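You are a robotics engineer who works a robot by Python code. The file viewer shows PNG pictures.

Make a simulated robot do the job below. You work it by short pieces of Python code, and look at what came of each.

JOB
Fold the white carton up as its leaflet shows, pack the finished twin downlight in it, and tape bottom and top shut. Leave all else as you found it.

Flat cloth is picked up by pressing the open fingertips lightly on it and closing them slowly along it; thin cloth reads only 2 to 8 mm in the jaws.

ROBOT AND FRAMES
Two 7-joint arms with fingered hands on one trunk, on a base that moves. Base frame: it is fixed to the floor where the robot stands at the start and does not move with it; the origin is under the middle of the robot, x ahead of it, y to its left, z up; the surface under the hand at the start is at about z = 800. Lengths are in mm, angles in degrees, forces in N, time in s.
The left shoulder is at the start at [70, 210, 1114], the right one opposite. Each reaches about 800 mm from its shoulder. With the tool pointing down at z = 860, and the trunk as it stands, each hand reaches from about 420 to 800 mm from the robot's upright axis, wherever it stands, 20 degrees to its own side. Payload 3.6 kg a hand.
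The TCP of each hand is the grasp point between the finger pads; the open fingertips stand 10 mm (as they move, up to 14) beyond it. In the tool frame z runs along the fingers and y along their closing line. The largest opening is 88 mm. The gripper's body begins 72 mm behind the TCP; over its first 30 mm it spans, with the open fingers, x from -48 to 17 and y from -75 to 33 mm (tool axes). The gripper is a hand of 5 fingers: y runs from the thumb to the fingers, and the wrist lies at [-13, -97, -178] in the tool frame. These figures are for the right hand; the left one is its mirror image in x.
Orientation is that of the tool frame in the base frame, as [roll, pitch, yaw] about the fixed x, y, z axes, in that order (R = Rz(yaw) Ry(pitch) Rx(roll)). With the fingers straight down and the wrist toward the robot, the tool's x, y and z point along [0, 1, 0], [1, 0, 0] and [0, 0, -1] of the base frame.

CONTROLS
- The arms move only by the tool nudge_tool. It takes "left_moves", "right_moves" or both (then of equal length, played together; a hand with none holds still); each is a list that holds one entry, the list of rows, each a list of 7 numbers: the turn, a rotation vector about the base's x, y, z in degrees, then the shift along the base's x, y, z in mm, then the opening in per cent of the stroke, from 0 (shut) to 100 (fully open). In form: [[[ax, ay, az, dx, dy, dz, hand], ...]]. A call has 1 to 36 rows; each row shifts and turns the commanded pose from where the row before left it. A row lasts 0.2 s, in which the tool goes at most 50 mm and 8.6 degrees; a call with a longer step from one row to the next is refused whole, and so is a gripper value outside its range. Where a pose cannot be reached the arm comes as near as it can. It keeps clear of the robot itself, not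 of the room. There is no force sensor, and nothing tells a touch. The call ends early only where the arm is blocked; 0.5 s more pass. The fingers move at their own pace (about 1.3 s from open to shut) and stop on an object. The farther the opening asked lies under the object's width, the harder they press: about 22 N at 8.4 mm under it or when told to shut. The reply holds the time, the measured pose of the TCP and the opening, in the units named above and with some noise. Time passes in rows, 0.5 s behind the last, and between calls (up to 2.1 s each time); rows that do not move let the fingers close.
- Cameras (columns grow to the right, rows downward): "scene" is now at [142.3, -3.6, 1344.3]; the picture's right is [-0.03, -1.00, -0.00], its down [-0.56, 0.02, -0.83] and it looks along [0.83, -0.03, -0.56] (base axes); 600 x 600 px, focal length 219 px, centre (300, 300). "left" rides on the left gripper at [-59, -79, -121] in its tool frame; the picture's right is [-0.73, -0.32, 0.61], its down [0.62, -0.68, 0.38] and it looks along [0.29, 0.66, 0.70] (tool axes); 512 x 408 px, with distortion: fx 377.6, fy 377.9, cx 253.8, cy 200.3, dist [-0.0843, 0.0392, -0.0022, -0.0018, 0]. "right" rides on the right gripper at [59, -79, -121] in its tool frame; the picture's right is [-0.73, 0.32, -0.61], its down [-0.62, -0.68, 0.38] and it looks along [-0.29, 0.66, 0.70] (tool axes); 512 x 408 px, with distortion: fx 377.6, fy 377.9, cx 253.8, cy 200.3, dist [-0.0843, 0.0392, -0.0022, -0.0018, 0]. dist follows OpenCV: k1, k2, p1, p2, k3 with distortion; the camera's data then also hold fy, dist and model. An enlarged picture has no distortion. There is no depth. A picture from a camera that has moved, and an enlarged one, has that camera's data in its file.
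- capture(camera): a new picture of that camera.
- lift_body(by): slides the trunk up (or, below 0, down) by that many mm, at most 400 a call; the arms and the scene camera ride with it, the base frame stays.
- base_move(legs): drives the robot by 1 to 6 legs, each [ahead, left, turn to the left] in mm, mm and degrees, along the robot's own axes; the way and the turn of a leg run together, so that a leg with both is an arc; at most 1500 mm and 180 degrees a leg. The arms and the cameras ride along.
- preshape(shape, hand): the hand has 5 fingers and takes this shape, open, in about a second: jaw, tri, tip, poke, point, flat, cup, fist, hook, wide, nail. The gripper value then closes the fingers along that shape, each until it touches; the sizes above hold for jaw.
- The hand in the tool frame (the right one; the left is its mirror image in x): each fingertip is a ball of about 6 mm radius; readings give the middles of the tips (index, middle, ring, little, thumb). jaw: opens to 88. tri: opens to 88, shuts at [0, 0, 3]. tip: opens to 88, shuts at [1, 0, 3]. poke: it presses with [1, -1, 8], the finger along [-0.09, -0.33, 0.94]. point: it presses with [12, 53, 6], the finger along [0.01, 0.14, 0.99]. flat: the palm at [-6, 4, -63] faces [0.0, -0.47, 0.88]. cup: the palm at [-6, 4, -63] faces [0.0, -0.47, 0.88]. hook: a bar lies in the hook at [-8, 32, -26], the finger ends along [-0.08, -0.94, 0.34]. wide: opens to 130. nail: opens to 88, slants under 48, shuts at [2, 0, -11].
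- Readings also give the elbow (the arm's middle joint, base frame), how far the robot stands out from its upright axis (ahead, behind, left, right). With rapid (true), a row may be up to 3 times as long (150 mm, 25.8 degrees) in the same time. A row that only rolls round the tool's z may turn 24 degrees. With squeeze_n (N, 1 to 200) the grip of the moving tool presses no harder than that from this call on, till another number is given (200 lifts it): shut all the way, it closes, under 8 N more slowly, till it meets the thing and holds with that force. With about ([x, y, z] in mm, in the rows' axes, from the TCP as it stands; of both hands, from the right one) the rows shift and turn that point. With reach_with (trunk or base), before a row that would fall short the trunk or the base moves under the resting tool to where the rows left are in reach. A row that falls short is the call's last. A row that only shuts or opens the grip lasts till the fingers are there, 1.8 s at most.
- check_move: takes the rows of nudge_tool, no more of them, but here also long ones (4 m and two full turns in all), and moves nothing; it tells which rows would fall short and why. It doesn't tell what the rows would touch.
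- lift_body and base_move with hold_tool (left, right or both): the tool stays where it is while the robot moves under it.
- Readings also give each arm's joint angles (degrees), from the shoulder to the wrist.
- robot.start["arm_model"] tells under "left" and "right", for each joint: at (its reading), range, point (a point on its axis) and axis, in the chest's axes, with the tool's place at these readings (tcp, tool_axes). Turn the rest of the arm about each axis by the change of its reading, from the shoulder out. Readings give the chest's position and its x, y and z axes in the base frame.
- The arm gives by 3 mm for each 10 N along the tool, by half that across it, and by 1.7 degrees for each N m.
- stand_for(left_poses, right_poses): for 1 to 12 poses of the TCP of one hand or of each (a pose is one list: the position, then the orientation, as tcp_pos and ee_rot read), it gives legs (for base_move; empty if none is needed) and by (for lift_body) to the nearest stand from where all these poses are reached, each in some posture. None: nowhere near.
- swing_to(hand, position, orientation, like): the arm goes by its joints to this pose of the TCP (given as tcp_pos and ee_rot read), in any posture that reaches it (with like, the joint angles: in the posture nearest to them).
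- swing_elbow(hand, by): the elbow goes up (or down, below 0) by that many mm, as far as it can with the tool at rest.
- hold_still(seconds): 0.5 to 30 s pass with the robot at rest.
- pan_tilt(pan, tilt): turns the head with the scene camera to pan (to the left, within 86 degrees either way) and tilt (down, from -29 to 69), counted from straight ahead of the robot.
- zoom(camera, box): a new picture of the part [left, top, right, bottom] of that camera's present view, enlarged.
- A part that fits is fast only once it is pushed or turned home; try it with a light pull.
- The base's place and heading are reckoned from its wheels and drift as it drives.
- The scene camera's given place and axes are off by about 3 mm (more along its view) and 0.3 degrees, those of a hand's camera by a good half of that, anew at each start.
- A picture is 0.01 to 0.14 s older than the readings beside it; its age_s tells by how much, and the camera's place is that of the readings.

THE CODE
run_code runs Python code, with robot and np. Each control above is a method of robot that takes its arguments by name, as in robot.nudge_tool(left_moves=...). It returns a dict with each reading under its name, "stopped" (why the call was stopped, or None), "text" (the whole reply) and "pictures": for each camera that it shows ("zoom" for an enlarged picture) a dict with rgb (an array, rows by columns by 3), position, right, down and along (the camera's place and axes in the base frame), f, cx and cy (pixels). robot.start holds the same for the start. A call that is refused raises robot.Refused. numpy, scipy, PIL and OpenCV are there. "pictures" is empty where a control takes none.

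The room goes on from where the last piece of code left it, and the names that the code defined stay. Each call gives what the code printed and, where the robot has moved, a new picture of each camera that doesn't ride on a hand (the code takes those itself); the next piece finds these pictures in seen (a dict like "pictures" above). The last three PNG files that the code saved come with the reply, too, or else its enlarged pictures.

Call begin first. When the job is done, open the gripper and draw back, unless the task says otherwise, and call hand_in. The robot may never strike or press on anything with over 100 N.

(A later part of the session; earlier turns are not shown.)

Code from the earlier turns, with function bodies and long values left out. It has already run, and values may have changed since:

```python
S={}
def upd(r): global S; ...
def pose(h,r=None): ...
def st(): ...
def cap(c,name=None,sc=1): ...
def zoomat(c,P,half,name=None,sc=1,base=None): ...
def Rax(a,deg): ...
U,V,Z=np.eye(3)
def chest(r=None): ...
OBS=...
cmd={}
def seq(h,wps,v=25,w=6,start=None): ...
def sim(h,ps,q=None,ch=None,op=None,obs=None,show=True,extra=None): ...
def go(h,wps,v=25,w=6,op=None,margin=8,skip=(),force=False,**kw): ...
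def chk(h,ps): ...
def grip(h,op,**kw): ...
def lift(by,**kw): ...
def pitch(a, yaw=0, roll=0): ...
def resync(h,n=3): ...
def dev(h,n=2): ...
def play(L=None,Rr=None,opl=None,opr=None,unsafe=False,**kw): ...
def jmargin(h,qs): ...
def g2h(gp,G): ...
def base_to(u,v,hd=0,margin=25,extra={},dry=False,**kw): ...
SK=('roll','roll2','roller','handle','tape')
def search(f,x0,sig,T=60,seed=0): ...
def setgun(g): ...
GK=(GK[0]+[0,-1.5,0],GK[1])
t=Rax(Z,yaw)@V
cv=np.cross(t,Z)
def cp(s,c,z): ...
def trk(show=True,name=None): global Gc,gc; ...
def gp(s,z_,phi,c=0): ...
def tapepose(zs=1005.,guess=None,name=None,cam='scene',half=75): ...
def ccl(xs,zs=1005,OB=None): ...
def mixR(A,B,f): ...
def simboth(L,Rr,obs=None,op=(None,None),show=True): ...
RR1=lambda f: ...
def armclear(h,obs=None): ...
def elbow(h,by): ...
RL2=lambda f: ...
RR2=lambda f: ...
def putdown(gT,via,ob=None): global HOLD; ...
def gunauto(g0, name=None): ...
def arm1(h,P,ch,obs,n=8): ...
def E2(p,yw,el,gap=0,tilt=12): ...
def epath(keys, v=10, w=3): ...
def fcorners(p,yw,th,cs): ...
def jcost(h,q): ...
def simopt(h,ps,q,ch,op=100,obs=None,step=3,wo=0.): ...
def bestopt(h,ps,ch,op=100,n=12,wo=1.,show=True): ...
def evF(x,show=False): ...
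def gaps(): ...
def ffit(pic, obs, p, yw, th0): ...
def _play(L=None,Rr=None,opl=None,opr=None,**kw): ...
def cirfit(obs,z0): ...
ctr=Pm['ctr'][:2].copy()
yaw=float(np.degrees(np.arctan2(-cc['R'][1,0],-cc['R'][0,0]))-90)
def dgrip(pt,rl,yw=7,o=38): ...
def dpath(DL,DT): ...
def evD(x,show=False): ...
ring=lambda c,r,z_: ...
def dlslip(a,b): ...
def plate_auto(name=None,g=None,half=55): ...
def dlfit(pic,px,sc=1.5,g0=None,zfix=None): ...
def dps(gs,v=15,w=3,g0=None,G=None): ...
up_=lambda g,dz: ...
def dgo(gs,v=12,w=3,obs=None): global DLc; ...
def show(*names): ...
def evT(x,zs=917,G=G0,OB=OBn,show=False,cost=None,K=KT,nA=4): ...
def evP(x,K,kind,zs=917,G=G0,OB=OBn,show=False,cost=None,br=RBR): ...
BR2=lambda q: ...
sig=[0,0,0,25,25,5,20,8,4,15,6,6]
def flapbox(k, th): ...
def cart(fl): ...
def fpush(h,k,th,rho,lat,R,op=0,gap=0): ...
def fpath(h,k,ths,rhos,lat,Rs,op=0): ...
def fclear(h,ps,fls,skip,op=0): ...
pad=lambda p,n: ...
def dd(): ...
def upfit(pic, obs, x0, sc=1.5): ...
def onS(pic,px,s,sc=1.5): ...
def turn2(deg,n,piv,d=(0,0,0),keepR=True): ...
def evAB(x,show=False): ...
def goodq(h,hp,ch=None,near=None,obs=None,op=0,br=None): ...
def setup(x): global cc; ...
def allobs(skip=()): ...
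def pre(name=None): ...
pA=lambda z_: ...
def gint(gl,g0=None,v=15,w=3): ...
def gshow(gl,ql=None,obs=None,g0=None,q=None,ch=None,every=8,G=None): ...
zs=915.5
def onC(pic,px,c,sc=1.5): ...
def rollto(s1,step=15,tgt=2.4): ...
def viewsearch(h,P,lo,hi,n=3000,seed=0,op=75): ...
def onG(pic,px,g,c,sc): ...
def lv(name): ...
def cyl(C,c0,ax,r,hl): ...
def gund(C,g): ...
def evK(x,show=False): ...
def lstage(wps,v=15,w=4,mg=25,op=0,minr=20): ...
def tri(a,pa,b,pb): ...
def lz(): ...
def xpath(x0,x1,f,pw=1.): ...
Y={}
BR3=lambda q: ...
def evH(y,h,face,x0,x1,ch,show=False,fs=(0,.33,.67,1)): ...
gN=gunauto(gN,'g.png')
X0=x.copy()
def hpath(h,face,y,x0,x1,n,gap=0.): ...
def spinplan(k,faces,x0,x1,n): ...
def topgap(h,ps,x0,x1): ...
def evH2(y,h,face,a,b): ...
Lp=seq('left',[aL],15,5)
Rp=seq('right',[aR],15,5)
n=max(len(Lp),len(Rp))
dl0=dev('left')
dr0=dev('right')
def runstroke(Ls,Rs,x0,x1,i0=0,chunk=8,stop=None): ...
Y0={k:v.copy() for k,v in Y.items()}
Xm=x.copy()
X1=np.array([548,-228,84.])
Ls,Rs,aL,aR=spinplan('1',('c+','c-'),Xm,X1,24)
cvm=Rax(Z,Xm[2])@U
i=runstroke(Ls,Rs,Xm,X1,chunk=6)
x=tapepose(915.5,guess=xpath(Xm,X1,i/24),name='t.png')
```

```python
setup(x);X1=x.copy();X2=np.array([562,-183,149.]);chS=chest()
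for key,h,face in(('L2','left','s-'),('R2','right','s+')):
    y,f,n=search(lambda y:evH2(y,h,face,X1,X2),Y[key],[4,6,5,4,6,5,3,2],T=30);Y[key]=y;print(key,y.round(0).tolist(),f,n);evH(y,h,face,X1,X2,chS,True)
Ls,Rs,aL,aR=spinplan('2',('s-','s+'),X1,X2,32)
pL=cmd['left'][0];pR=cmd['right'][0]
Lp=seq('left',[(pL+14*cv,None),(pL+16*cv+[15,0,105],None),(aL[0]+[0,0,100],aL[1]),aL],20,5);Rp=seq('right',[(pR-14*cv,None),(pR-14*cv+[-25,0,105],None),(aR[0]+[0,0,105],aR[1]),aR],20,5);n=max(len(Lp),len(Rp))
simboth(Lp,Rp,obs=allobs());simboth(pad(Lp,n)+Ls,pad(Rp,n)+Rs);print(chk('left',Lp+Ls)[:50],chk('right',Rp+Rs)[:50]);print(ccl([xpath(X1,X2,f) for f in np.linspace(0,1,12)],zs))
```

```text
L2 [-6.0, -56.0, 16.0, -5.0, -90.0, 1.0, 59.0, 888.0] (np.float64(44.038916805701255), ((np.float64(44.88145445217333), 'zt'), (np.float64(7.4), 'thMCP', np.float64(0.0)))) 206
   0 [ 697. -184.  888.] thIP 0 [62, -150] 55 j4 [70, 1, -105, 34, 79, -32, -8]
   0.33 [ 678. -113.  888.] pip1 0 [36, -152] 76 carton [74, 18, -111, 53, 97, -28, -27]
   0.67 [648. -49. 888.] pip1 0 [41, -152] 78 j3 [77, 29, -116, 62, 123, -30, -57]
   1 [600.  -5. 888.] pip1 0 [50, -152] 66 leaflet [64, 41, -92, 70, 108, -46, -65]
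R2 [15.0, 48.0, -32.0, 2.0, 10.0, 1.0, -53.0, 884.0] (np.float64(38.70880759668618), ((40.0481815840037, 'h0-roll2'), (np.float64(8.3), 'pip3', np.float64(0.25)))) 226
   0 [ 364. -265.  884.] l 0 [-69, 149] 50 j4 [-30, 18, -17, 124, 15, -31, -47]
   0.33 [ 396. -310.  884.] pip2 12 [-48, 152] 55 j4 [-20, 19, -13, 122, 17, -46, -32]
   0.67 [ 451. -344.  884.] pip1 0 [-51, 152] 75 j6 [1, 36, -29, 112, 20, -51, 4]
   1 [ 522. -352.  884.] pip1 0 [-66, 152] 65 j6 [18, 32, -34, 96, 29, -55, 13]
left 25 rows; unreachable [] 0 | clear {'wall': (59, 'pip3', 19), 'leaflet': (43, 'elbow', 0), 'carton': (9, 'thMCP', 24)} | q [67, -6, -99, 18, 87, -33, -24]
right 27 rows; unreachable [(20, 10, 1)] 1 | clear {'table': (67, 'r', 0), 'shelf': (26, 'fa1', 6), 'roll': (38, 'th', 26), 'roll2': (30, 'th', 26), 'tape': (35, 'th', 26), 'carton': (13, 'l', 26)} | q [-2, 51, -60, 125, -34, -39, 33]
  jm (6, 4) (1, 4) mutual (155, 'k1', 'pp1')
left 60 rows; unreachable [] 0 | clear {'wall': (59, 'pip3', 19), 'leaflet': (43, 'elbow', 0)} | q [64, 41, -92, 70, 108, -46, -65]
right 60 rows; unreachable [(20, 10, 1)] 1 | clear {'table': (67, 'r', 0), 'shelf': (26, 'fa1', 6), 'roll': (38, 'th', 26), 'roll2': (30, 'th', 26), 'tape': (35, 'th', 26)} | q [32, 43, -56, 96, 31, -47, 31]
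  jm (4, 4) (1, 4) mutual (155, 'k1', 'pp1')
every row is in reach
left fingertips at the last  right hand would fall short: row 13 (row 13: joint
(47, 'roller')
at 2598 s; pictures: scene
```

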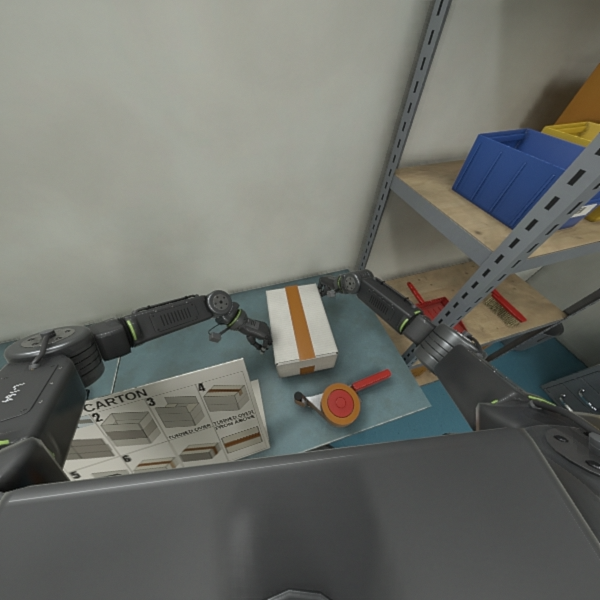

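```python
RR0=cmd['right'][1]
Rp=seq('right',[(pR-16*cv,None),(np.array([500,-360,905.]),mixR(RR0,aR[1],0.3)),(np.array([375,-350,915.]),mixR(RR0,aR[1],0.7)),(np.array([348,-305,905.]),aR[1]),aR],15,4);n=max(len(Lp),len(Rp))
qs,_,_=sim('right',Rp,obs=allobs());print(jmargin('right',qs),[np.round(q).astype(int).tolist() for q in qs[::5]]);simboth(pad(Lp,n)+Ls,pad(Rp,n)+Rs);print(chk('right',Rp+Rs)[:150])
```

```text
right 29 rows; unreachable [] 0 | clear {'table': (67, 'r', 0), 'shelf': (45, 'fa1', 4), 'roll': (38, 'th', 28), 'roll2': (30, 'th', 28), 'handle': (63, 'th', 25), 'tape': (35, 'th', 28), 'carton': (9, 'i', 0)} | q [-16, 43, -43, 125, -24, -33, 13]
(14, 4) [[42, 26, -50, 60, 61, -38, 0], [33, 37, -49, 82, 51, -38, 9], [21, 48, -47, 103, 38, -37, 16], [6, 56, -42, 118, 19, -34, 21], [-12, 59, -35, 128, -3, -31, 23], [-18, 50, -39, 129, -21, -31, 16]]
left 62 rows; unreachable [] 0 | clear {'wall': (59, 'pip3', 19), 'leaflet': (43, 'elbow', 0)} | q [64, 41, -92, 70, 108, -46, -65]
right 62 rows; unreachable [] 0 | clear {'table': (67, 'r', 0), 'shelf': (45, 'fa1', 4), 'roll': (38, 'th', 28), 'roll2': (30, 'th', 28), 'handle': (63, 'th', 25), 'tape': (35, 'th', 28)} | q [21, 35, -39, 96, 30, -53, 18]
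  jm (4, 4) (14, 4) mutual (197, 'cam', 'pip3')
every row is in reach
right fingertips at the last pose, as now bent (base frame): [[577.0, -252.0, 879.0], [578.0, -264.0, 880.0], [586.0, -278.0, 88
at 2598 s; pictures: scene
```

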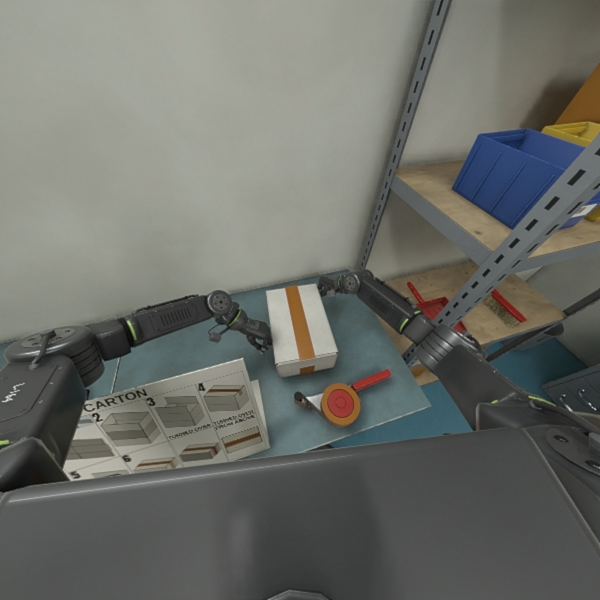

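```python
n=max(len(Lp),len(Rp));Lq=pad(Lp,n);Rq=pad(Rp,n)
for a,b in((0,7),(7,15),(15,22),(22,n)):
    play(Lq[a:b],Rq[a:b]);cl=armclear('left');cr=armclear('right');print(cl,cr)
    assert min([v[0] for v in cl.values()]+[v[0] for v in cr.values()]+[99])>22
st();dl0=dev('left');dr0=dev('right')
x=tapepose(915.5,guess=X1,name='t.png',half=95)
```

```text
off left [0.  2.2 2. ] [0.  0.2 0.1]
{} {'shelf': (49, 'fa2')}
 off right [ 1.1 -2.5  1. ] [ 0.1 -0.2 -0. ]
{} {}
 off left [1.9 1.4 1. ] [-0.1 -0.  -0.2]
{'wall': (59, 'pip3')} {'roll': (65, 'th'), 'roll2': (63, 'i'), 'handle': (74, 'th')}
 off left [2.  2.4 2.1] [-0.1 -0.  -0.2]
{'wall': (60, 'pip3'), 'leaflet': (62, 'elbow')} {'table': (75, 'i'), 'roll': (37, 'th'), 'roll2': (30, 'th'), 'roller': (73, 'pip1'), 'handle': (74, 'th'), 'tape': (35, 'th')}
left T [ 712.1 -182.3  890.4] y [0.55, -0.83, -0.11] z [0.16, 0.24, -0.96] open 0.0 jaw q [69, -3, -102, 24, 85, -33, -19] elb [ 411.9    9.5 1191.3]
right T [ 350.6 -263.5  882.3] y [0.65, 0.72, 0.25] z [0.53, -0.19, -0.83] open 0.1 jaw q [-17, 43, -41, 126, -22, -32, 11] elb [ -22.6 -493.  1075.2]
base T [ 34.5 -89.3] -10.5 chest z 1308.1 t 2608.1
tape pose [ 534.4 -227.6   84.7] fill 0.92 s [-140.8  140.8] c [-22.4  22.4]
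at 2610 s; pictures: scene, t.png
```

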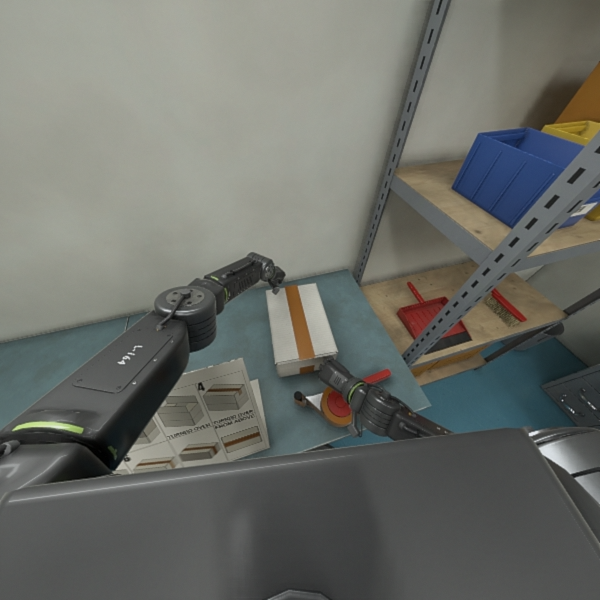

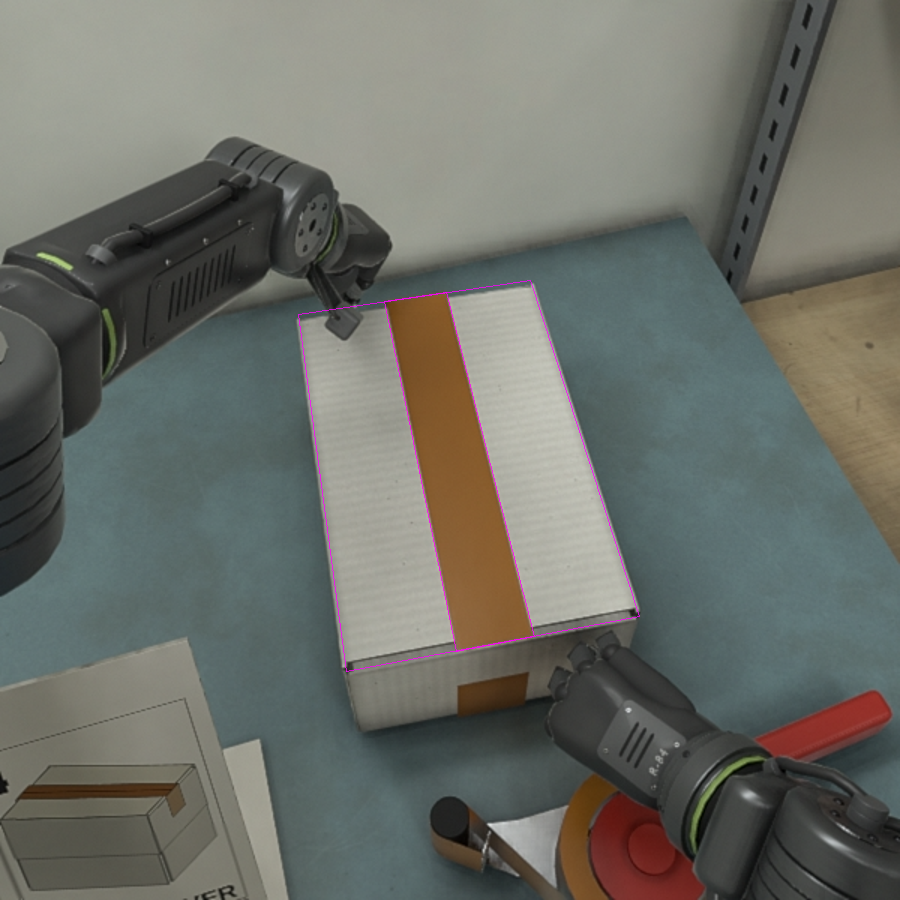

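```python
i=runstroke(Ls,Rs,X1,X2,chunk=5,stop=15)
x=tapepose(915.5,guess=xpath(X1,X2,i/32),name='t.png',half=90);print(xpath(X1,X2,i/32))
```

```text
off left [2.1 3.  1.1] [-0.2 -0.1 -0.2]
 off left [1.5 1.6 1.7] [-0.2 -0.2 -0.1]
5 dev 1.0 2.3 {} {'roll2': (50, 'thIP')} [72, 12, -106, 48, 82, -30, -13] [-9, 45, -42, 124, -12, -37, 14]
 off left [1.4 2.5 1.7] [-0.   0.2  0.2]
10 dev 0.7 2.4 {} {} [71, 19, -103, 54, 88, -32, -24] [-5, 46, -41, 123, -3, -41, 15]
 off left [2.4 1.9 1.6] [-0.   0.2  0.1]
15 dev 1.0 3.2 {} {} [69, 25, -98, 58, 95, -35, -38] [0, 47, -40, 120, 7, -44, 16]
tape pose [ 549.6 -211.6  113.2] fill 0.92 s [-141.   159.1] c [-22.4  22.4]
[ 547.3 -206.7  114.8]
at 2620 s; pictures: scene, t.png
```

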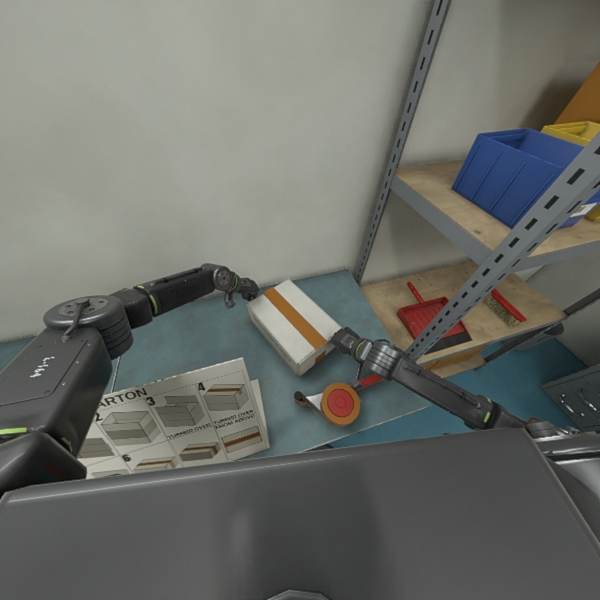

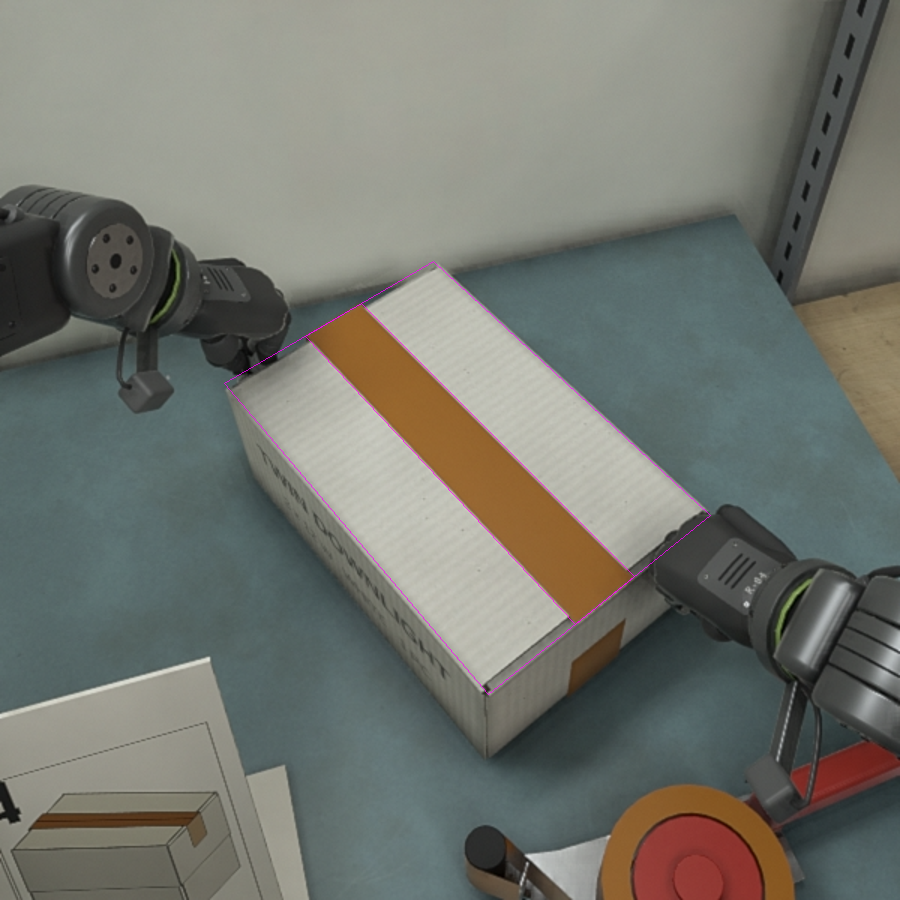

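```python
i=runstroke(Ls,Rs,X1,X2,i0=15,chunk=6)
x=tapepose(915.5,guess=xpath(X1,X2,i/32),name='t.png',half=90);print(xpath(X1,X2,i/32))
```

```text
off left [0.2 1.6 2.2] [-0.5 -0.1  0.2]
21 dev 1.9 2.9 {} {} [67, 32, -94, 62, 100, -39, -50] [8, 45, -40, 114, 17, -48, 16]
 off left [1.  2.6 1.5] [0.  0.2 0.1]
27 dev 0.9 2.3 {} {} [66, 37, -93, 66, 106, -43, -59] [14, 40, -39, 105, 25, -50, 17]
 off left [1.8 1.8 1.4] [-0.5  0.   0.2]
32 dev 1.0 2.5 {} {} [64, 41, -92, 71, 108, -46, -65] [20, 35, -38, 97, 30, -53, 18]
tape pose [ 594.8 -203.6  143.2] fill 0.92 s [-141.5  141.5] c [-22.3  22.3]
[ 562. -183.  149.]
at 2628 s; pictures: scene, t.png
```

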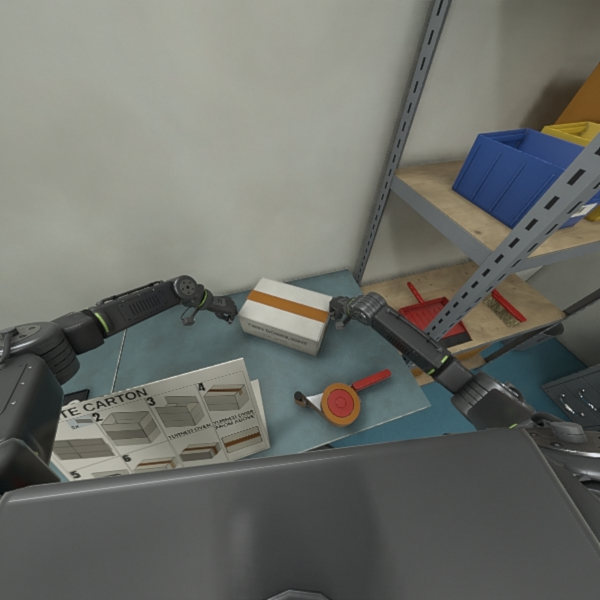

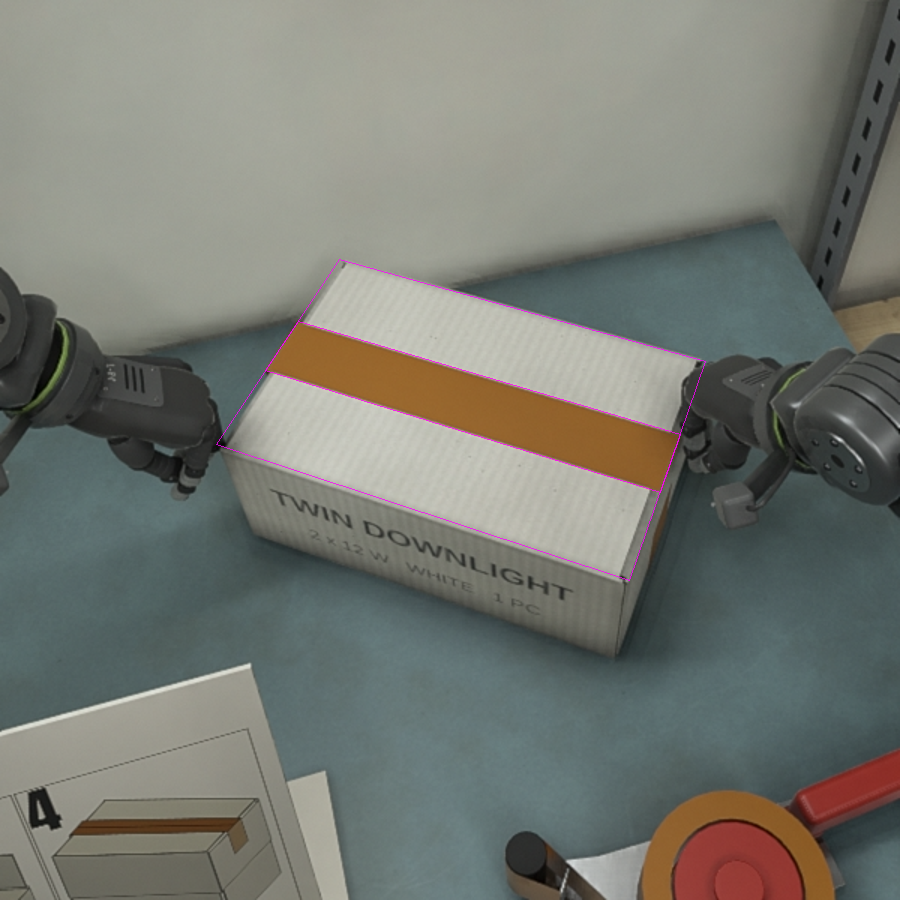

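```python
setup([x[0],x[1],x[2]-180]);OBn={k:v for k,v in OBS.items() if k not in SK}
K2=[(-168,-48,146),(-154,-8,146),(-134,22,78),(-105,14,72),(-102,23,148)]
xb,fb,n=search(lambda x:evP(x,K2,'B',zs=915.5,OB=OBn,br=BR2),[*ctr,yaw,-55,-85,-12,1335,-8,10,20,-60,-8],np.array(sig)*.7,T=50);print(xb.round(0).tolist(),fb,n);evP(xb,K2,'B',zs=915.5,OB=OBn,show=True,br=BR2)
pL=cmd['left'][0];pR=cmd['right'][0]
Lp=seq('left',[(pL+14*t-8*cv,None),(pL+22*t+[0,0,125],None),(np.array([650,50,1120.]),pitch(12,-55))],20,5)
Rp=seq('right',[(pR-14*t,None),(pR-16*t+[-25,10,110],None),(np.array([480,-300,1040.]),pitch(10,25))],20,5);simboth(Lp,Rp,obs=allobs());print(chk('left',Lp)[:50],chk('right',Rp)[:50])
```

```text
[595.0, -204.0, -37.0, -71.0, -66.0, -13.0, 1343.0, -26.0, 10.0, 36.0, -59.0, -4.0] (np.float64(34.54331827796464), (35.86905356764987, 'gun0-table')) 312
0 (78.51902609875424, 'table') [15.0, 47.0, -48.0, 65.0, 27.0, 48.0, -1.0]
1 (105.0, 'j6') [1.0, 35.0, -11.0, 77.0, -19.0, 39.0, 28.0]
2 (70.0, 'j3') [103.0, 29.0, -119.0, 95.0, 53.0, -44.0, 4.0]
3 (75.0, 'j6') [97.0, 18.0, -113.0, 82.0, 59.0, -51.0, -6.0]
4 (116.84560062418007, 'shelf') [4.0, 32.0, -14.0, 82.0, -21.0, 32.0, 30.0]
L (67.42040325365853, 'leaflet') [73.0, 16.0, -120.0, 44.0, -12.0, 22.0, 106.0]
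[(36, 'gun0-table'), (50, 'gun1-shelf'), (54, 'hc'), (56, 'hand0-shelf'), (56, 'hc'), (62, 'hand1-shelf'), (64, 'tilt2'), (67, 'L-leaflet'), (70, 'R2-j3'), (72, 'carton-wall')]
left 16 rows; unreachable [] 0 | clear {'leaflet': (66, 'elbow', 0), 'carton': (13, 'pip2', 0)} | q [83, 64, -87, 95, 103, -40, -22]
right 11 rows; unreachable [] 0 | clear {'carton': (10, 'pip1', 0)} | q [24, 44, -34, 125, 41, -66, 16]
  jm (23, 6) (12, 6) mutual (307, 'pp1', 'pp1')
every row is in reach
left fingertips at the last  every row is in reach
right fingertips at the last
at 2628 s; pictures: scene
```

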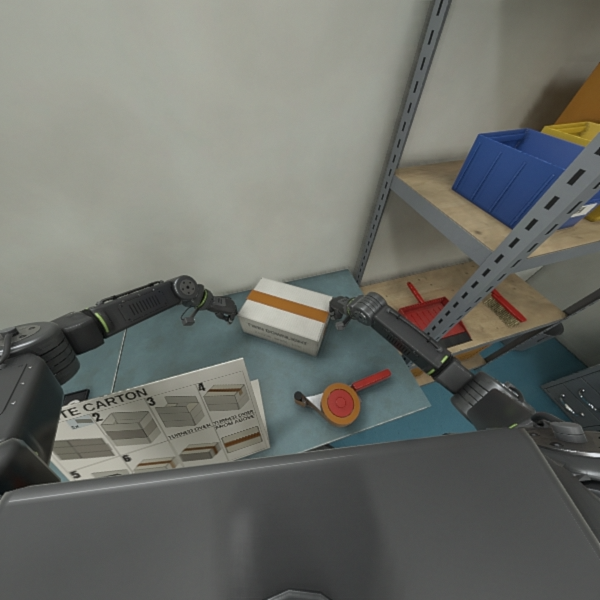

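```python
n=max(len(Lp),len(Rp));Lq=pad(Lp,n);Rq=pad(Rp,n)
for a,b in((0,7),(7,n)):
    play(Lq[a:b],Rq[a:b]);print(armclear('left'),armclear('right'))
lift(25);base_to(-66,-72,-12.5);upd(robot.pan_tilt(pan=-8,tilt=45));resync('left');resync('right')
x=tapepose(915.5,name='t.png');setup(x);gN=gunauto(gN,'g.png');setgun(gN)
```

```text
off left [1.7 3.2 0.8] [-0.4  0.1  0.3]
{} {'shelf': (75, 'fa2')}
 off left [1.7 1.7 0.8] [-0.1  0.  -0.2]
{} {}
base clear {}
left T [ 556.9   46.7 1147.5] y [0.53, -0.82, 0.21] z [0.11, -0.18, -0.98] open 0.0 jaw q [84, 65, -88, 95, 104, -40, -23] elb [ 257.7  341.9 1320.4]
right T [ 372.6 -300.5 1064.3] y [0.91, 0.39, 0.18] z [0.16, 0.07, -0.98] open 0.1 jaw q [25, 45, -34, 125, 42, -66, 17] elb [  25.5 -518.1 1135.6]
base T [-65.9 -70.9] -12.6 chest z 1333.3 t 2636.1
tape pose [ 595.4 -204.1  -36.8] fill 0.92 s [-141.5  141.5] c [-22.3  22.3]
gun [ 321.  -165.5  829. ] -85.1 dist 119.9 fit 0.91 0.95
at 2640 s; pictures: scene, t.png, g.png
```

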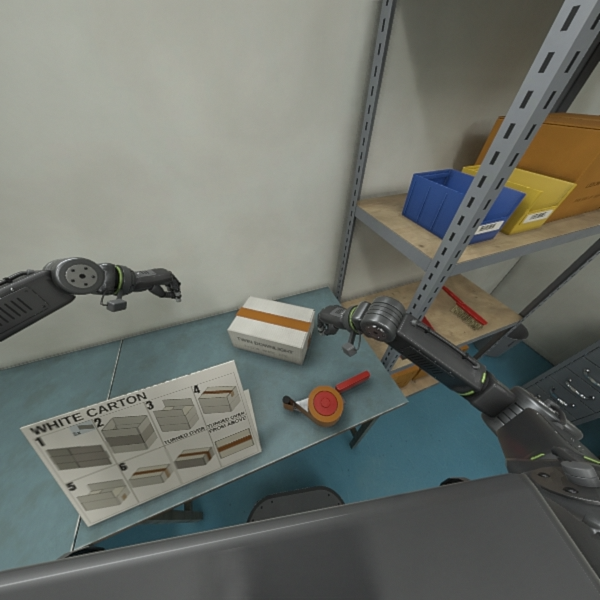

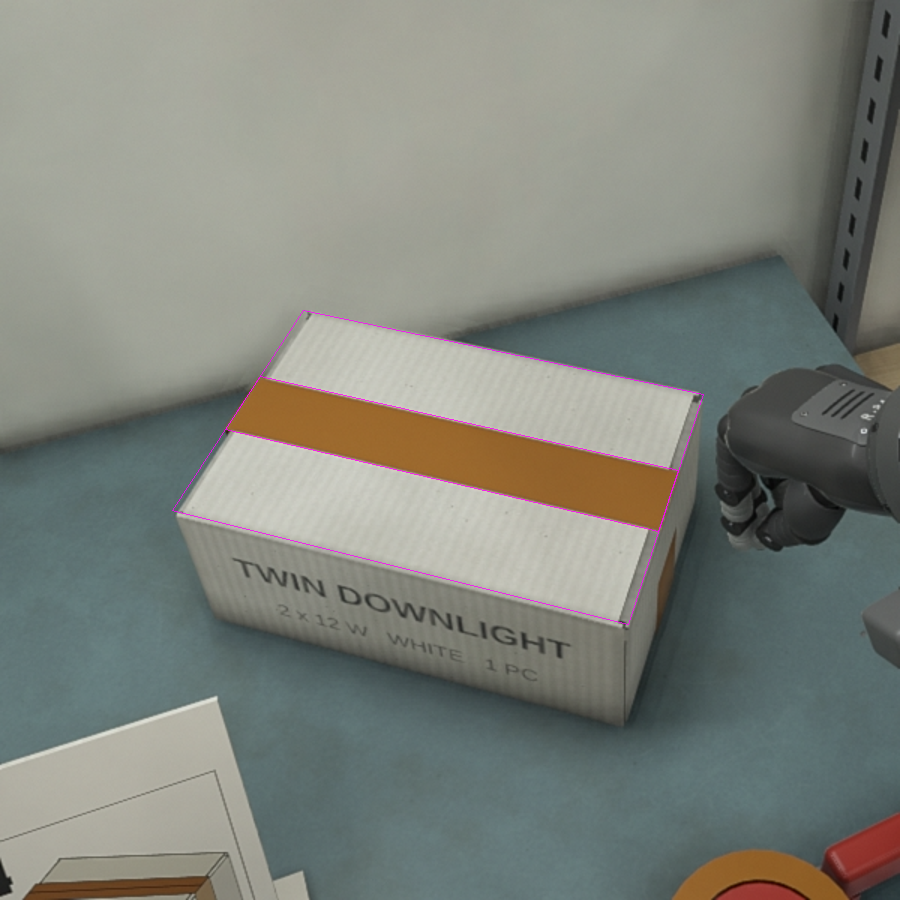

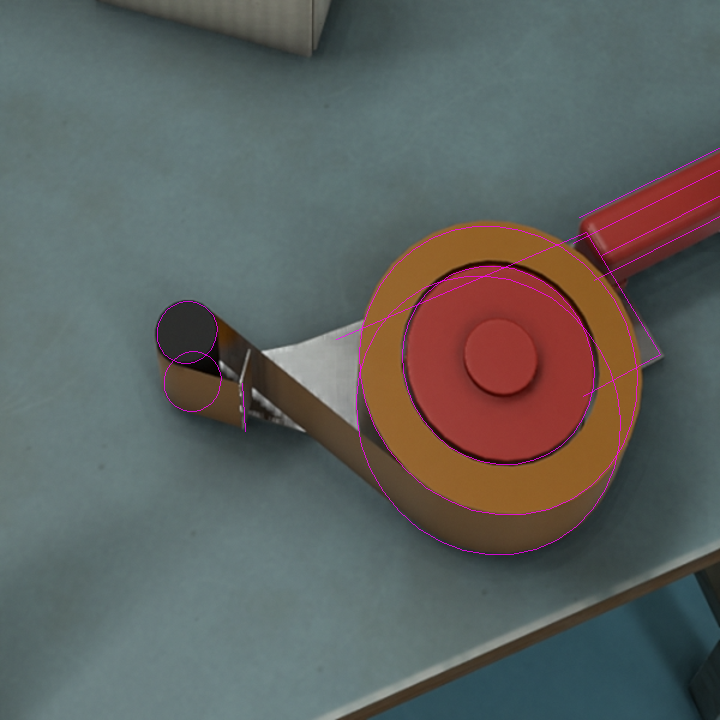

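```python
import inspect
p=cap('scene');
from PIL import Image
Image.fromarray(p['rgb']).resize((1000,1000),Image.LANCZOS).save('s.png')
print(pose('left')[0],pose('right')[0],S['left_opening'],S['right_opening'],chest())
print(t,cv,list(OBS.keys()))
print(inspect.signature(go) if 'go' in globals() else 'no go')
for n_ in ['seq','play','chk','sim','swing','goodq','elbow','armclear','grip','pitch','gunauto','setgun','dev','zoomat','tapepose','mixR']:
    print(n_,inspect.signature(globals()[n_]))
```

```text
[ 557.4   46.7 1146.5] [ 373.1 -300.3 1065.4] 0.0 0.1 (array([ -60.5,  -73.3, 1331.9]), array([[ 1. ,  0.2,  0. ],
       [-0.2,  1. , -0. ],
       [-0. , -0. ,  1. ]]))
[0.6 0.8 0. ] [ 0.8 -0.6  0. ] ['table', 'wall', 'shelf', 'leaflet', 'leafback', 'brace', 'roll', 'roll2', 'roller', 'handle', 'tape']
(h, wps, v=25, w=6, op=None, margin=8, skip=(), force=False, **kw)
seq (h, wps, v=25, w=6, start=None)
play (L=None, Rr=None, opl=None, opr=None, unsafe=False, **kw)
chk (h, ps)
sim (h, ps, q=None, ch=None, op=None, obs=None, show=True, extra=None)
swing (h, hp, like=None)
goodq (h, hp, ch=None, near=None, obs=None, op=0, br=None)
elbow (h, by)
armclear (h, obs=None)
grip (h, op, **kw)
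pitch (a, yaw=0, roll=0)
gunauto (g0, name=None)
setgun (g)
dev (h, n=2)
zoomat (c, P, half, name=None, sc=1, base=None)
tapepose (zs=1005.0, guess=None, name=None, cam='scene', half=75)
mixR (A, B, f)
at 2640 s; pictures: s.png
```

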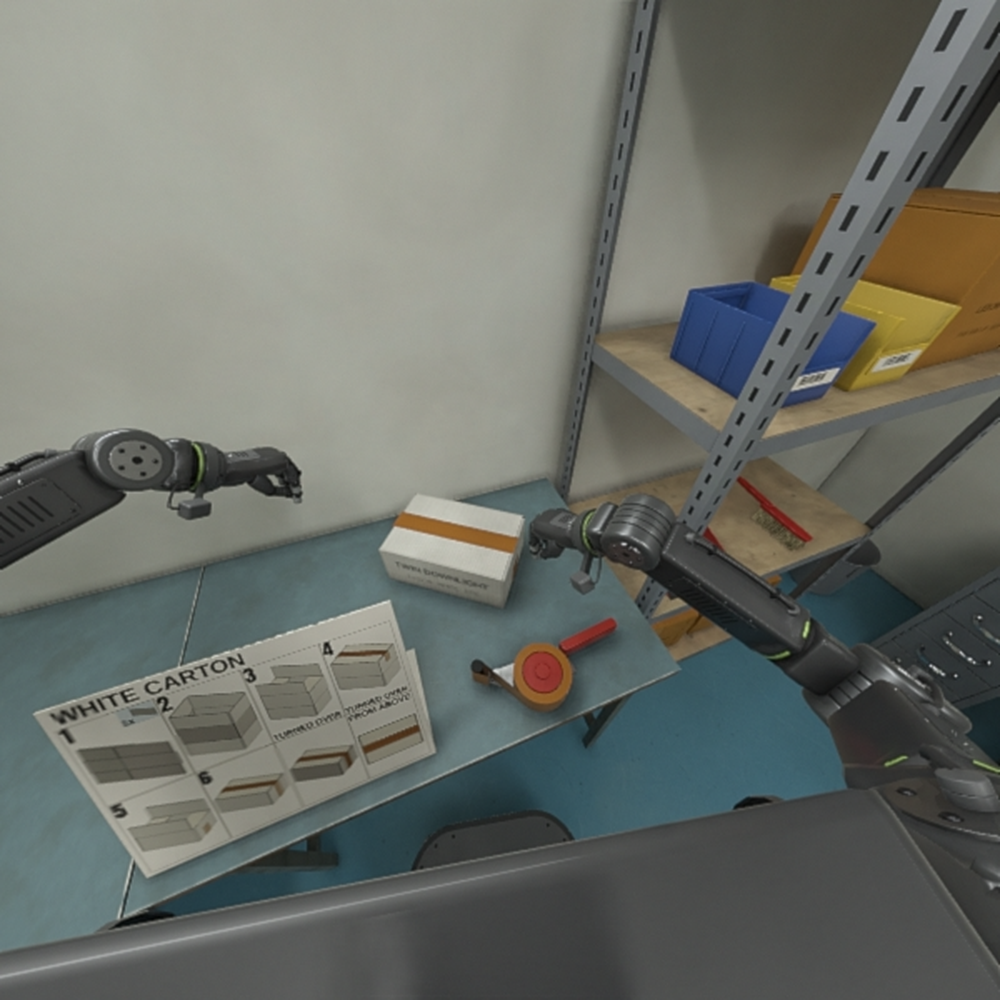

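```python
r=gunauto(gN,'g.png');print(r)
print(tapepose(915.5,name='c.png'))
print(list(OBS.keys()),SK)
hp=g2h(gN,GK);print(hp)
```

```text
gun [ 320.5 -165.5  829. ] -84.8 dist 119.4 fit 0.92 0.95
(array([ 320.5, -165.5,  829. ]), array([[ 0.1, -1. ,  0. ],
       [-1. , -0.1, -0. ],
       [ 0. ,  0. , -1. ]]))
tape pose [ 595.4 -204.1  -36.7] fill 0.92 s [-141.5  141.5] c [-22.3  22.3]
[ 595.4 -204.1  -36.7]
['table', 'wall', 'shelf', 'leaflet', 'leafback', 'brace', 'roll', 'roll2', 'roller', 'handle', 'tape'] ('roll', 'roll2', 'roller', 'handle', 'tape')
(array([ 302.1, -347.8,  832. ]), array([[-0.1,  1. , -0.1],
       [ 0.7,  0.1,  0.7],
       [ 0.7,  0. , -0.7]]))
at 2640 s; pictures: g.png, c.png
```

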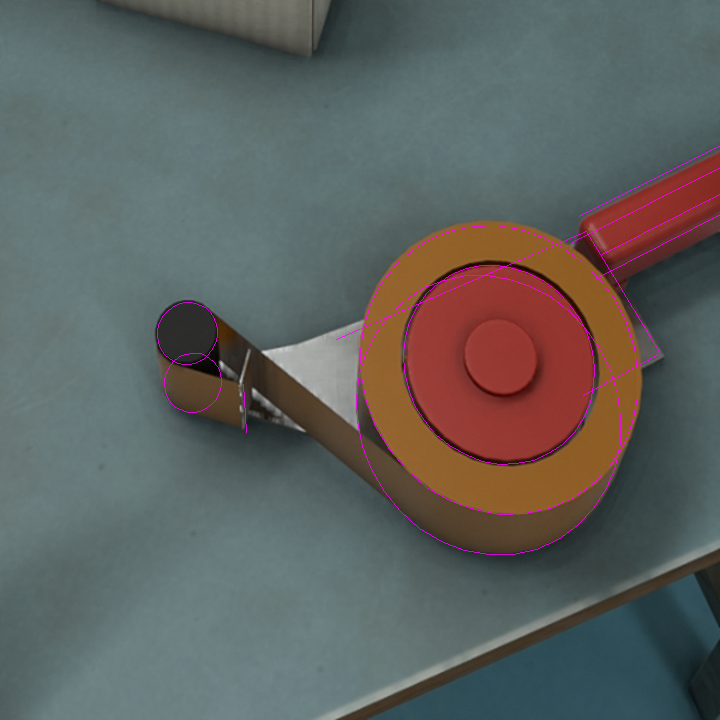

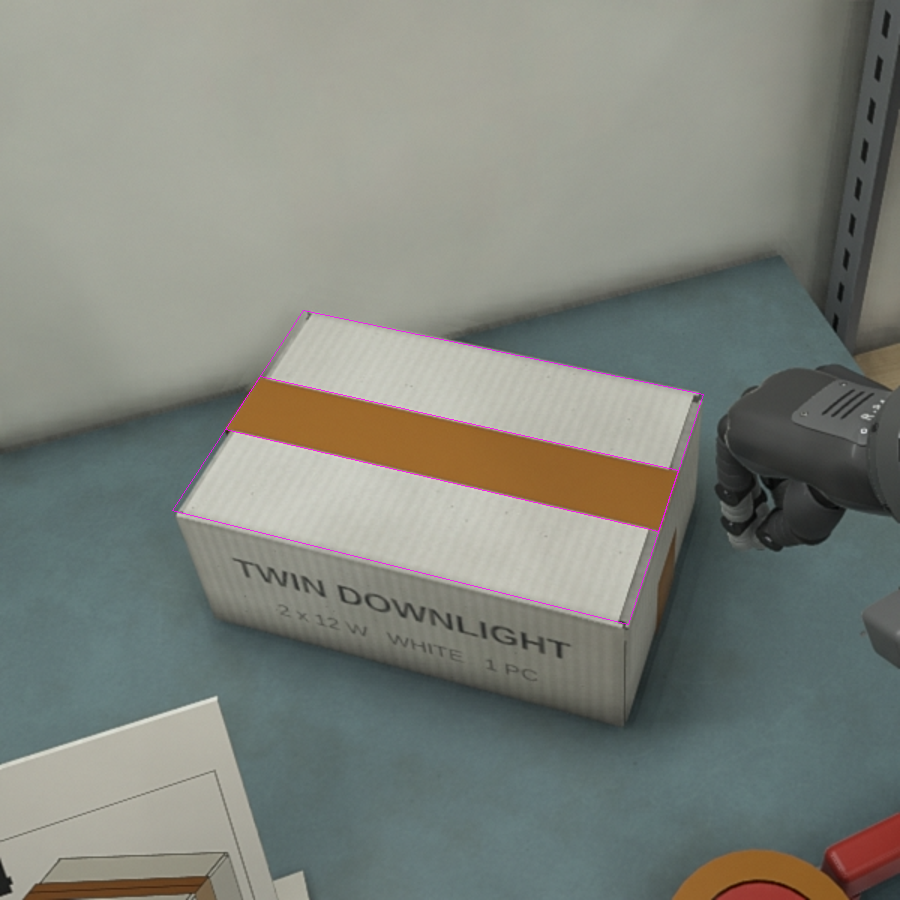

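```python
hp=g2h(gN,GK)
wp=[(hp[0]+[-10,0,120],hp[1])]
ps=seq('right',wp,25,6);qs,bad,best=sim('right',ps,op=52,obs=allobs());print(jmargin('right',qs),np.round(qs[-1]))
ps2=seq('right',wp+[(hp[0]+45*Z,hp[1]),(hp[0]+14*Z,hp[1])],25,6);qs,bad,best=sim('right',ps2,op=52,obs=allobs());print(jmargin('right',qs),np.round(qs[-1]))
print(pose('right'))
```

```text
right 9 rows; unreachable [] 0 | clear {} | q [-3, 52, -21, 103, 98, -42, -5]
(19, 6) [ -3.  52. -21. 103.  98. -42.  -5.]
right 15 rows; unreachable [] 0 | clear {'table': (22, 'l', 14), 'roll': (21, 'th', 14), 'roll2': (25, 'i', 14), 'handle': (10, 'th', 14)} | q [2, 38, -24, 79, 102, -45, -27]
(19, 6) [  2.  38. -24.  79. 102. -45. -27.]
(array([ 373.1, -300.3, 1065.4]), array([[-0.4,  0.9,  0.2],
       [ 0.9,  0.4,  0.1],
       [-0. ,  0.2, -1. ]]))
at 2640 s; pictures: none, as the robot has not moved
```

```python
grip('right',52)
go('right',[(hp[0]+[-10,0,120],hp[1])],op=52)
print(armclear('right'))
g,G=pre()
go('right',[(hp[0]+45*Z,hp[1])],v=20,op=52)
g,G=pre()
go('right',[(hp[0]+14*Z,hp[1])],v=10,op=52,margin=5)
g,G=pre('p.png')
print(armclear('right'),np.round(S['right_joint angles']))
```

```text
{}
hand in gun frame [ 179.1   39.7 -127.4] [  4.3  -0.6 -12.5] {'hub': 23, 'front': 0, 'back': 0, 'htop': 11, 'hbot': 0, 'mad': 0.85} gun [ 344.7 -176.6  816.5]
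hand in gun frame [175.6  33.9 -50.7] [ 2.4  1.8 -0.7] {'hub': 34, 'front': 8, 'back': 0, 'htop': 7, 'hbot': 16, 'mad': 0.27} gun [ 320.8 -169.1  829.6]
hand in gun frame [175.9  31.2 -17. ] [ 1.8  0.5 -1.2] {'hub': 34, 'front': 8, 'back': 0, 'htop': 11, 'hbot': 16, 'mad': 0.23} gun [ 320.7 -169.9  829.5]
{'table': (22, 'l'), 'roll': (19, 'i'), 'roll2': (24, 'i'), 'handle': (11, 'l')} [  1.  37. -23.  80. 101. -45. -27.]
at 2653 s; pictures: scene, p.png
```

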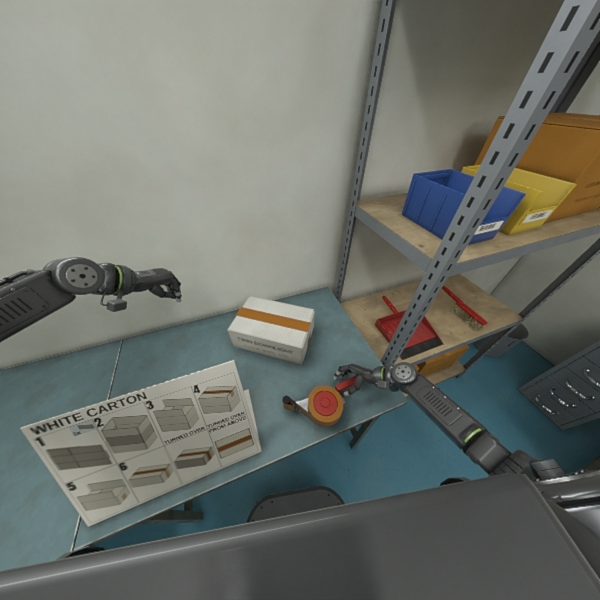

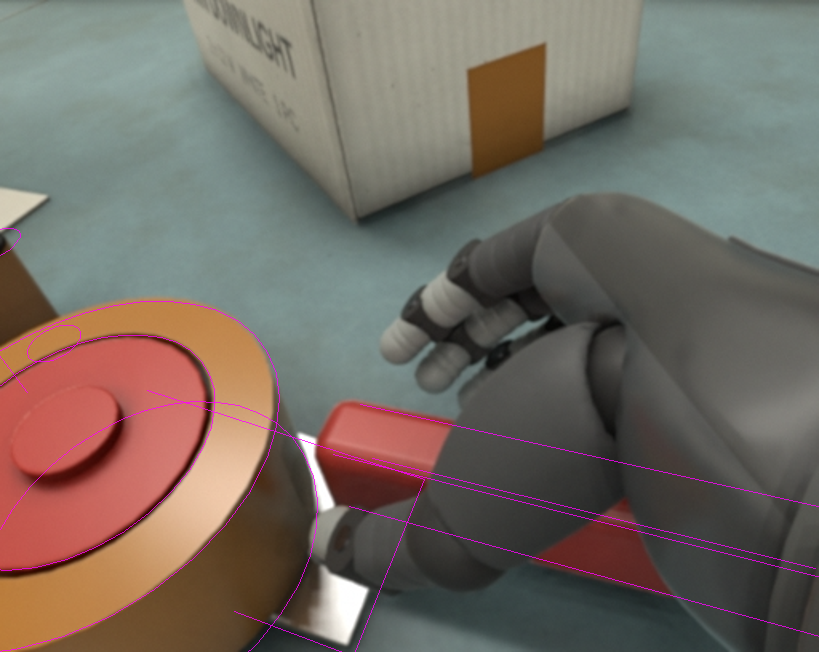

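```python
p,R=cmd['right']
p1=p+gN[1]@np.array([3.8,2.4,0])
play(None,seq('right',[(p1,R),(p1-14.0*Z,R)],5,2))
g,G=pre()
print(dev('right',2))
```

```text
hand in gun frame [178.2  32.8  -4. ] [ 2.   1.2 -1.4] {'hub': 34, 'front': 8, 'back': 0, 'htop': 11, 'hbot': 9, 'mad': 0.35} gun [ 322.1 -172.2  829.9]
(array([-0. , -0.2,  0.3]), array([-0.4, -0.2, -0.1]))
at 2657 s; pictures: scene
```

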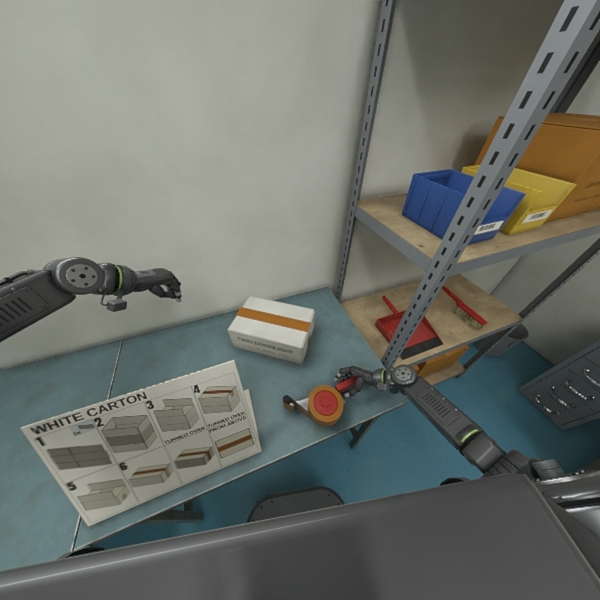

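```python
p,R=cmd['right']
play(None,seq('right',[(p+gN[1]@np.array([1.3,0.6,0]),R)],5,2))
grip('right',0);grip('right',0)
print(S['right_opening'])
g,G=pre();Gc=G;gc=g
for k in SK: OBS.pop(k,None)
HOLD=True
p,R=cmd['right']
play(None,seq('right',[(p+12*Z,R)],4,2));trk()
play(None,seq('right',[(p+37*Z,R)],8,2));trk(name='p.png')
```

```text
16.1
hand in gun frame [176.1  31.4  -3. ] [ 1.7  1.2 -1.1] {'hub': 33, 'front': 8, 'back': 0, 'htop': 11, 'hbot': 13, 'mad': 0.34} gun [ 319.2 -174.5  831.5]
turn [-2.   0.   0.1] pinch [ 6.1  5.  -1.3] | roller [-145.8 -241.9  840.1] phi 179.9 axis t,z [ -1.3 -57.3] | [33, 8, 0, 11, 12, 0.39] 14.5 [14, 15, 16, 16, -15]
 off right [-0.1  0.6 -3.1] [ 0.1 -0.1  0. ]
turn [-3.4  0.6  1.3] pinch [ 3.2  4.5 -1.8] | roller [-142.1 -240.2  861.3] phi 179.3 axis t,z [ -2.5 -57.2] | [34, 8, 0, 11, 13, 0.34] 13.6 [14, 14, 15, 14, -16]
at 2665 s; pictures: scene, p.png
```

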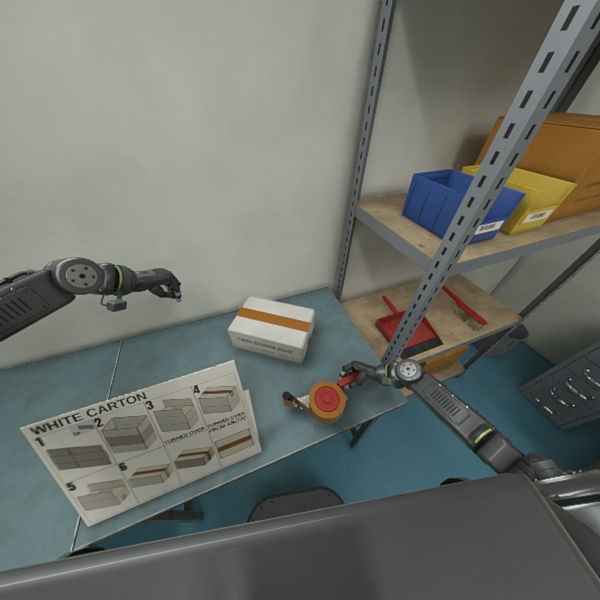

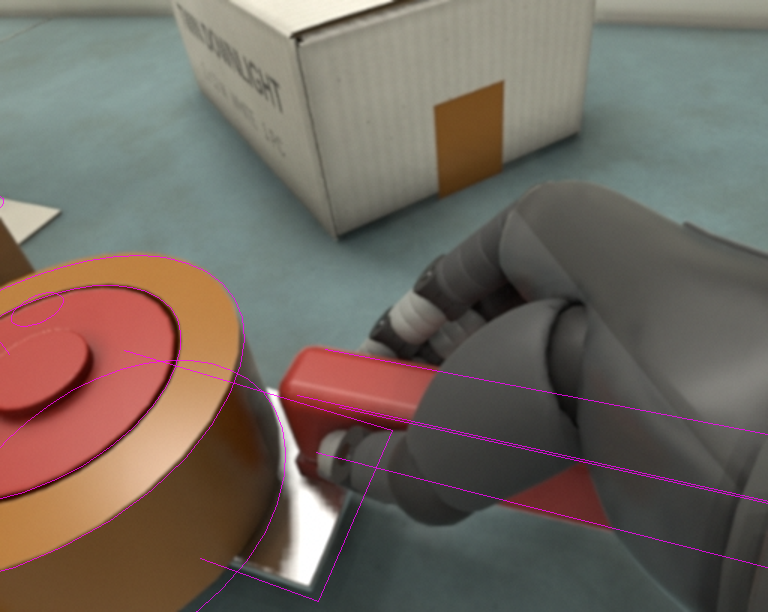

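```python
print(np.round(S['left_joint angles']),armclear('left'))
for nm,(P_,R_,op_) in {'open':(cp(55,-3,zs+40),pitch(2,yaw-10,-7),75),'shut':(cp(36,-59,zs+40),pitch(10,yaw-26,-4),0)}.items():
    wps=[(P_+[0,0,110],R_),(P_,R_),(P_-36*Z,R_)]
    ps=seq('left',wps,20,5);qs,bad,best=sim('left',ps,op=op_,obs=allobs(skip=('carton',)));print(nm,jmargin('left',qs))
g1=gp(-200,zs+45,92);via=(gc[0]+[35,-25,90],mixR(gc[1],g1[1],0.25))
ps,qs=gshow([via,g1,gp(-180,zs+15,125),gp(-178,zs-10,146)])
```

```text
[ 84.  65. -88.  95. 104. -40. -23.] {}
left 20 rows; unreachable [(19, 13, 0)] 1 | clear {'leaflet': (51, 'fa2', 19)} | q [65, -4, -74, 4, 107, -38, -47]
open (-8, 4)
left 19 rows; unreachable [] 0 | clear {'leaflet': (34, 'fa1', 18)} | q [61, 22, -85, 51, 109, -29, -44]
shut (39, 4)
right 53 rows; unreachable [] 0 | clear {'table': (43, 'held', 0), 'shelf': (15, 'held', 52), 'carton': (24, 'held', 51)} | q [33, 60, -80, 77, 53, 56, -15]
 jm (21, 6) [[1, 42, -22, 87, 98, -45, -21], [15, 52, -25, 106, 81, -50, -4], [28, 51, -29, 107, 72, -57, -12], [37, 50, -33, 109, 62, -60, -22], [41, 50, -38, 113, 51, -59, -32], [21, 62, -32, 113, 58, -24, -39], [37, 69, -77, 95, 57, 34, -24]]
at 2665 s; pictures: none, as the robot has not moved
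```

```python
for s_,c_,a_,yw,ro,op_ in [(55,-25,10,-20,-4,60),(60,-30,10,-26,-4,60),(60,-45,10,-26,-4,0),(50,-40,10,-26,-4,0),(36,-59,10,-26,-4,0),(60,-20,15,-20,-4,70),(70,-30,15,-20,-4,50),(70,-45,15,-26,-4,0)]:
    P_=cp(s_,c_,zs+40);R_=pitch(a_,yaw+yw,ro)
    wps=[(P_+[0,0,110],R_),(P_,R_),(P_-38*Z,R_)]
    ps=seq('left',wps,20,5);qs,bad,best=sim('left',ps,op=op_,obs=allobs(skip=('carton',)),show=False)
    print((s_,c_,a_,yw,ro,op_),bad[:1],best['leaflet'],jmargin('left',qs),np.round(qs[-1]))
```

```text
(55, -25, 10, -20, -4, 60) [] (34, 'fa1', 18) (22, 4) [ 61.  13. -80.  34. 112. -31. -50.]
(60, -30, 10, -26, -4, 60) [] (35, 'fa1', 18) (13, 4) [ 61.  10. -76.  25. 118. -39. -65.]
(60, -45, 10, -26, -4, 0) [] (33, 'fa1', 17) (26, 4) [ 60.  17. -80.  38. 115. -35. -57.]
(50, -40, 10, -26, -4, 0) [] (32, 'fa1', 18) (25, 4) [ 61.  16. -80.  37. 115. -34. -56.]
(36, -59, 10, -26, -4, 0) [] (32, 'fa1', 18) (39, 4) [ 60.  22. -85.  51. 109. -29. -45.]
(60, -20, 15, -20, -4, 70) [] (20, 'fa1', 18) (19, 4) [ 58.  13. -73.  31. 116. -30. -61.]
(70, -30, 15, -20, -4, 50) [] (20, 'fa1', 18) (24, 4) [ 58.  16. -74.  36. 116. -30. -59.]
(70, -45, 15, -26, -4, 0) [] (20, 'fa1', 17) (25, 4) [ 58.  18. -74.  37. 120. -35. -67.]
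at 2665 s; pictures: none, as the robot has not moved
```

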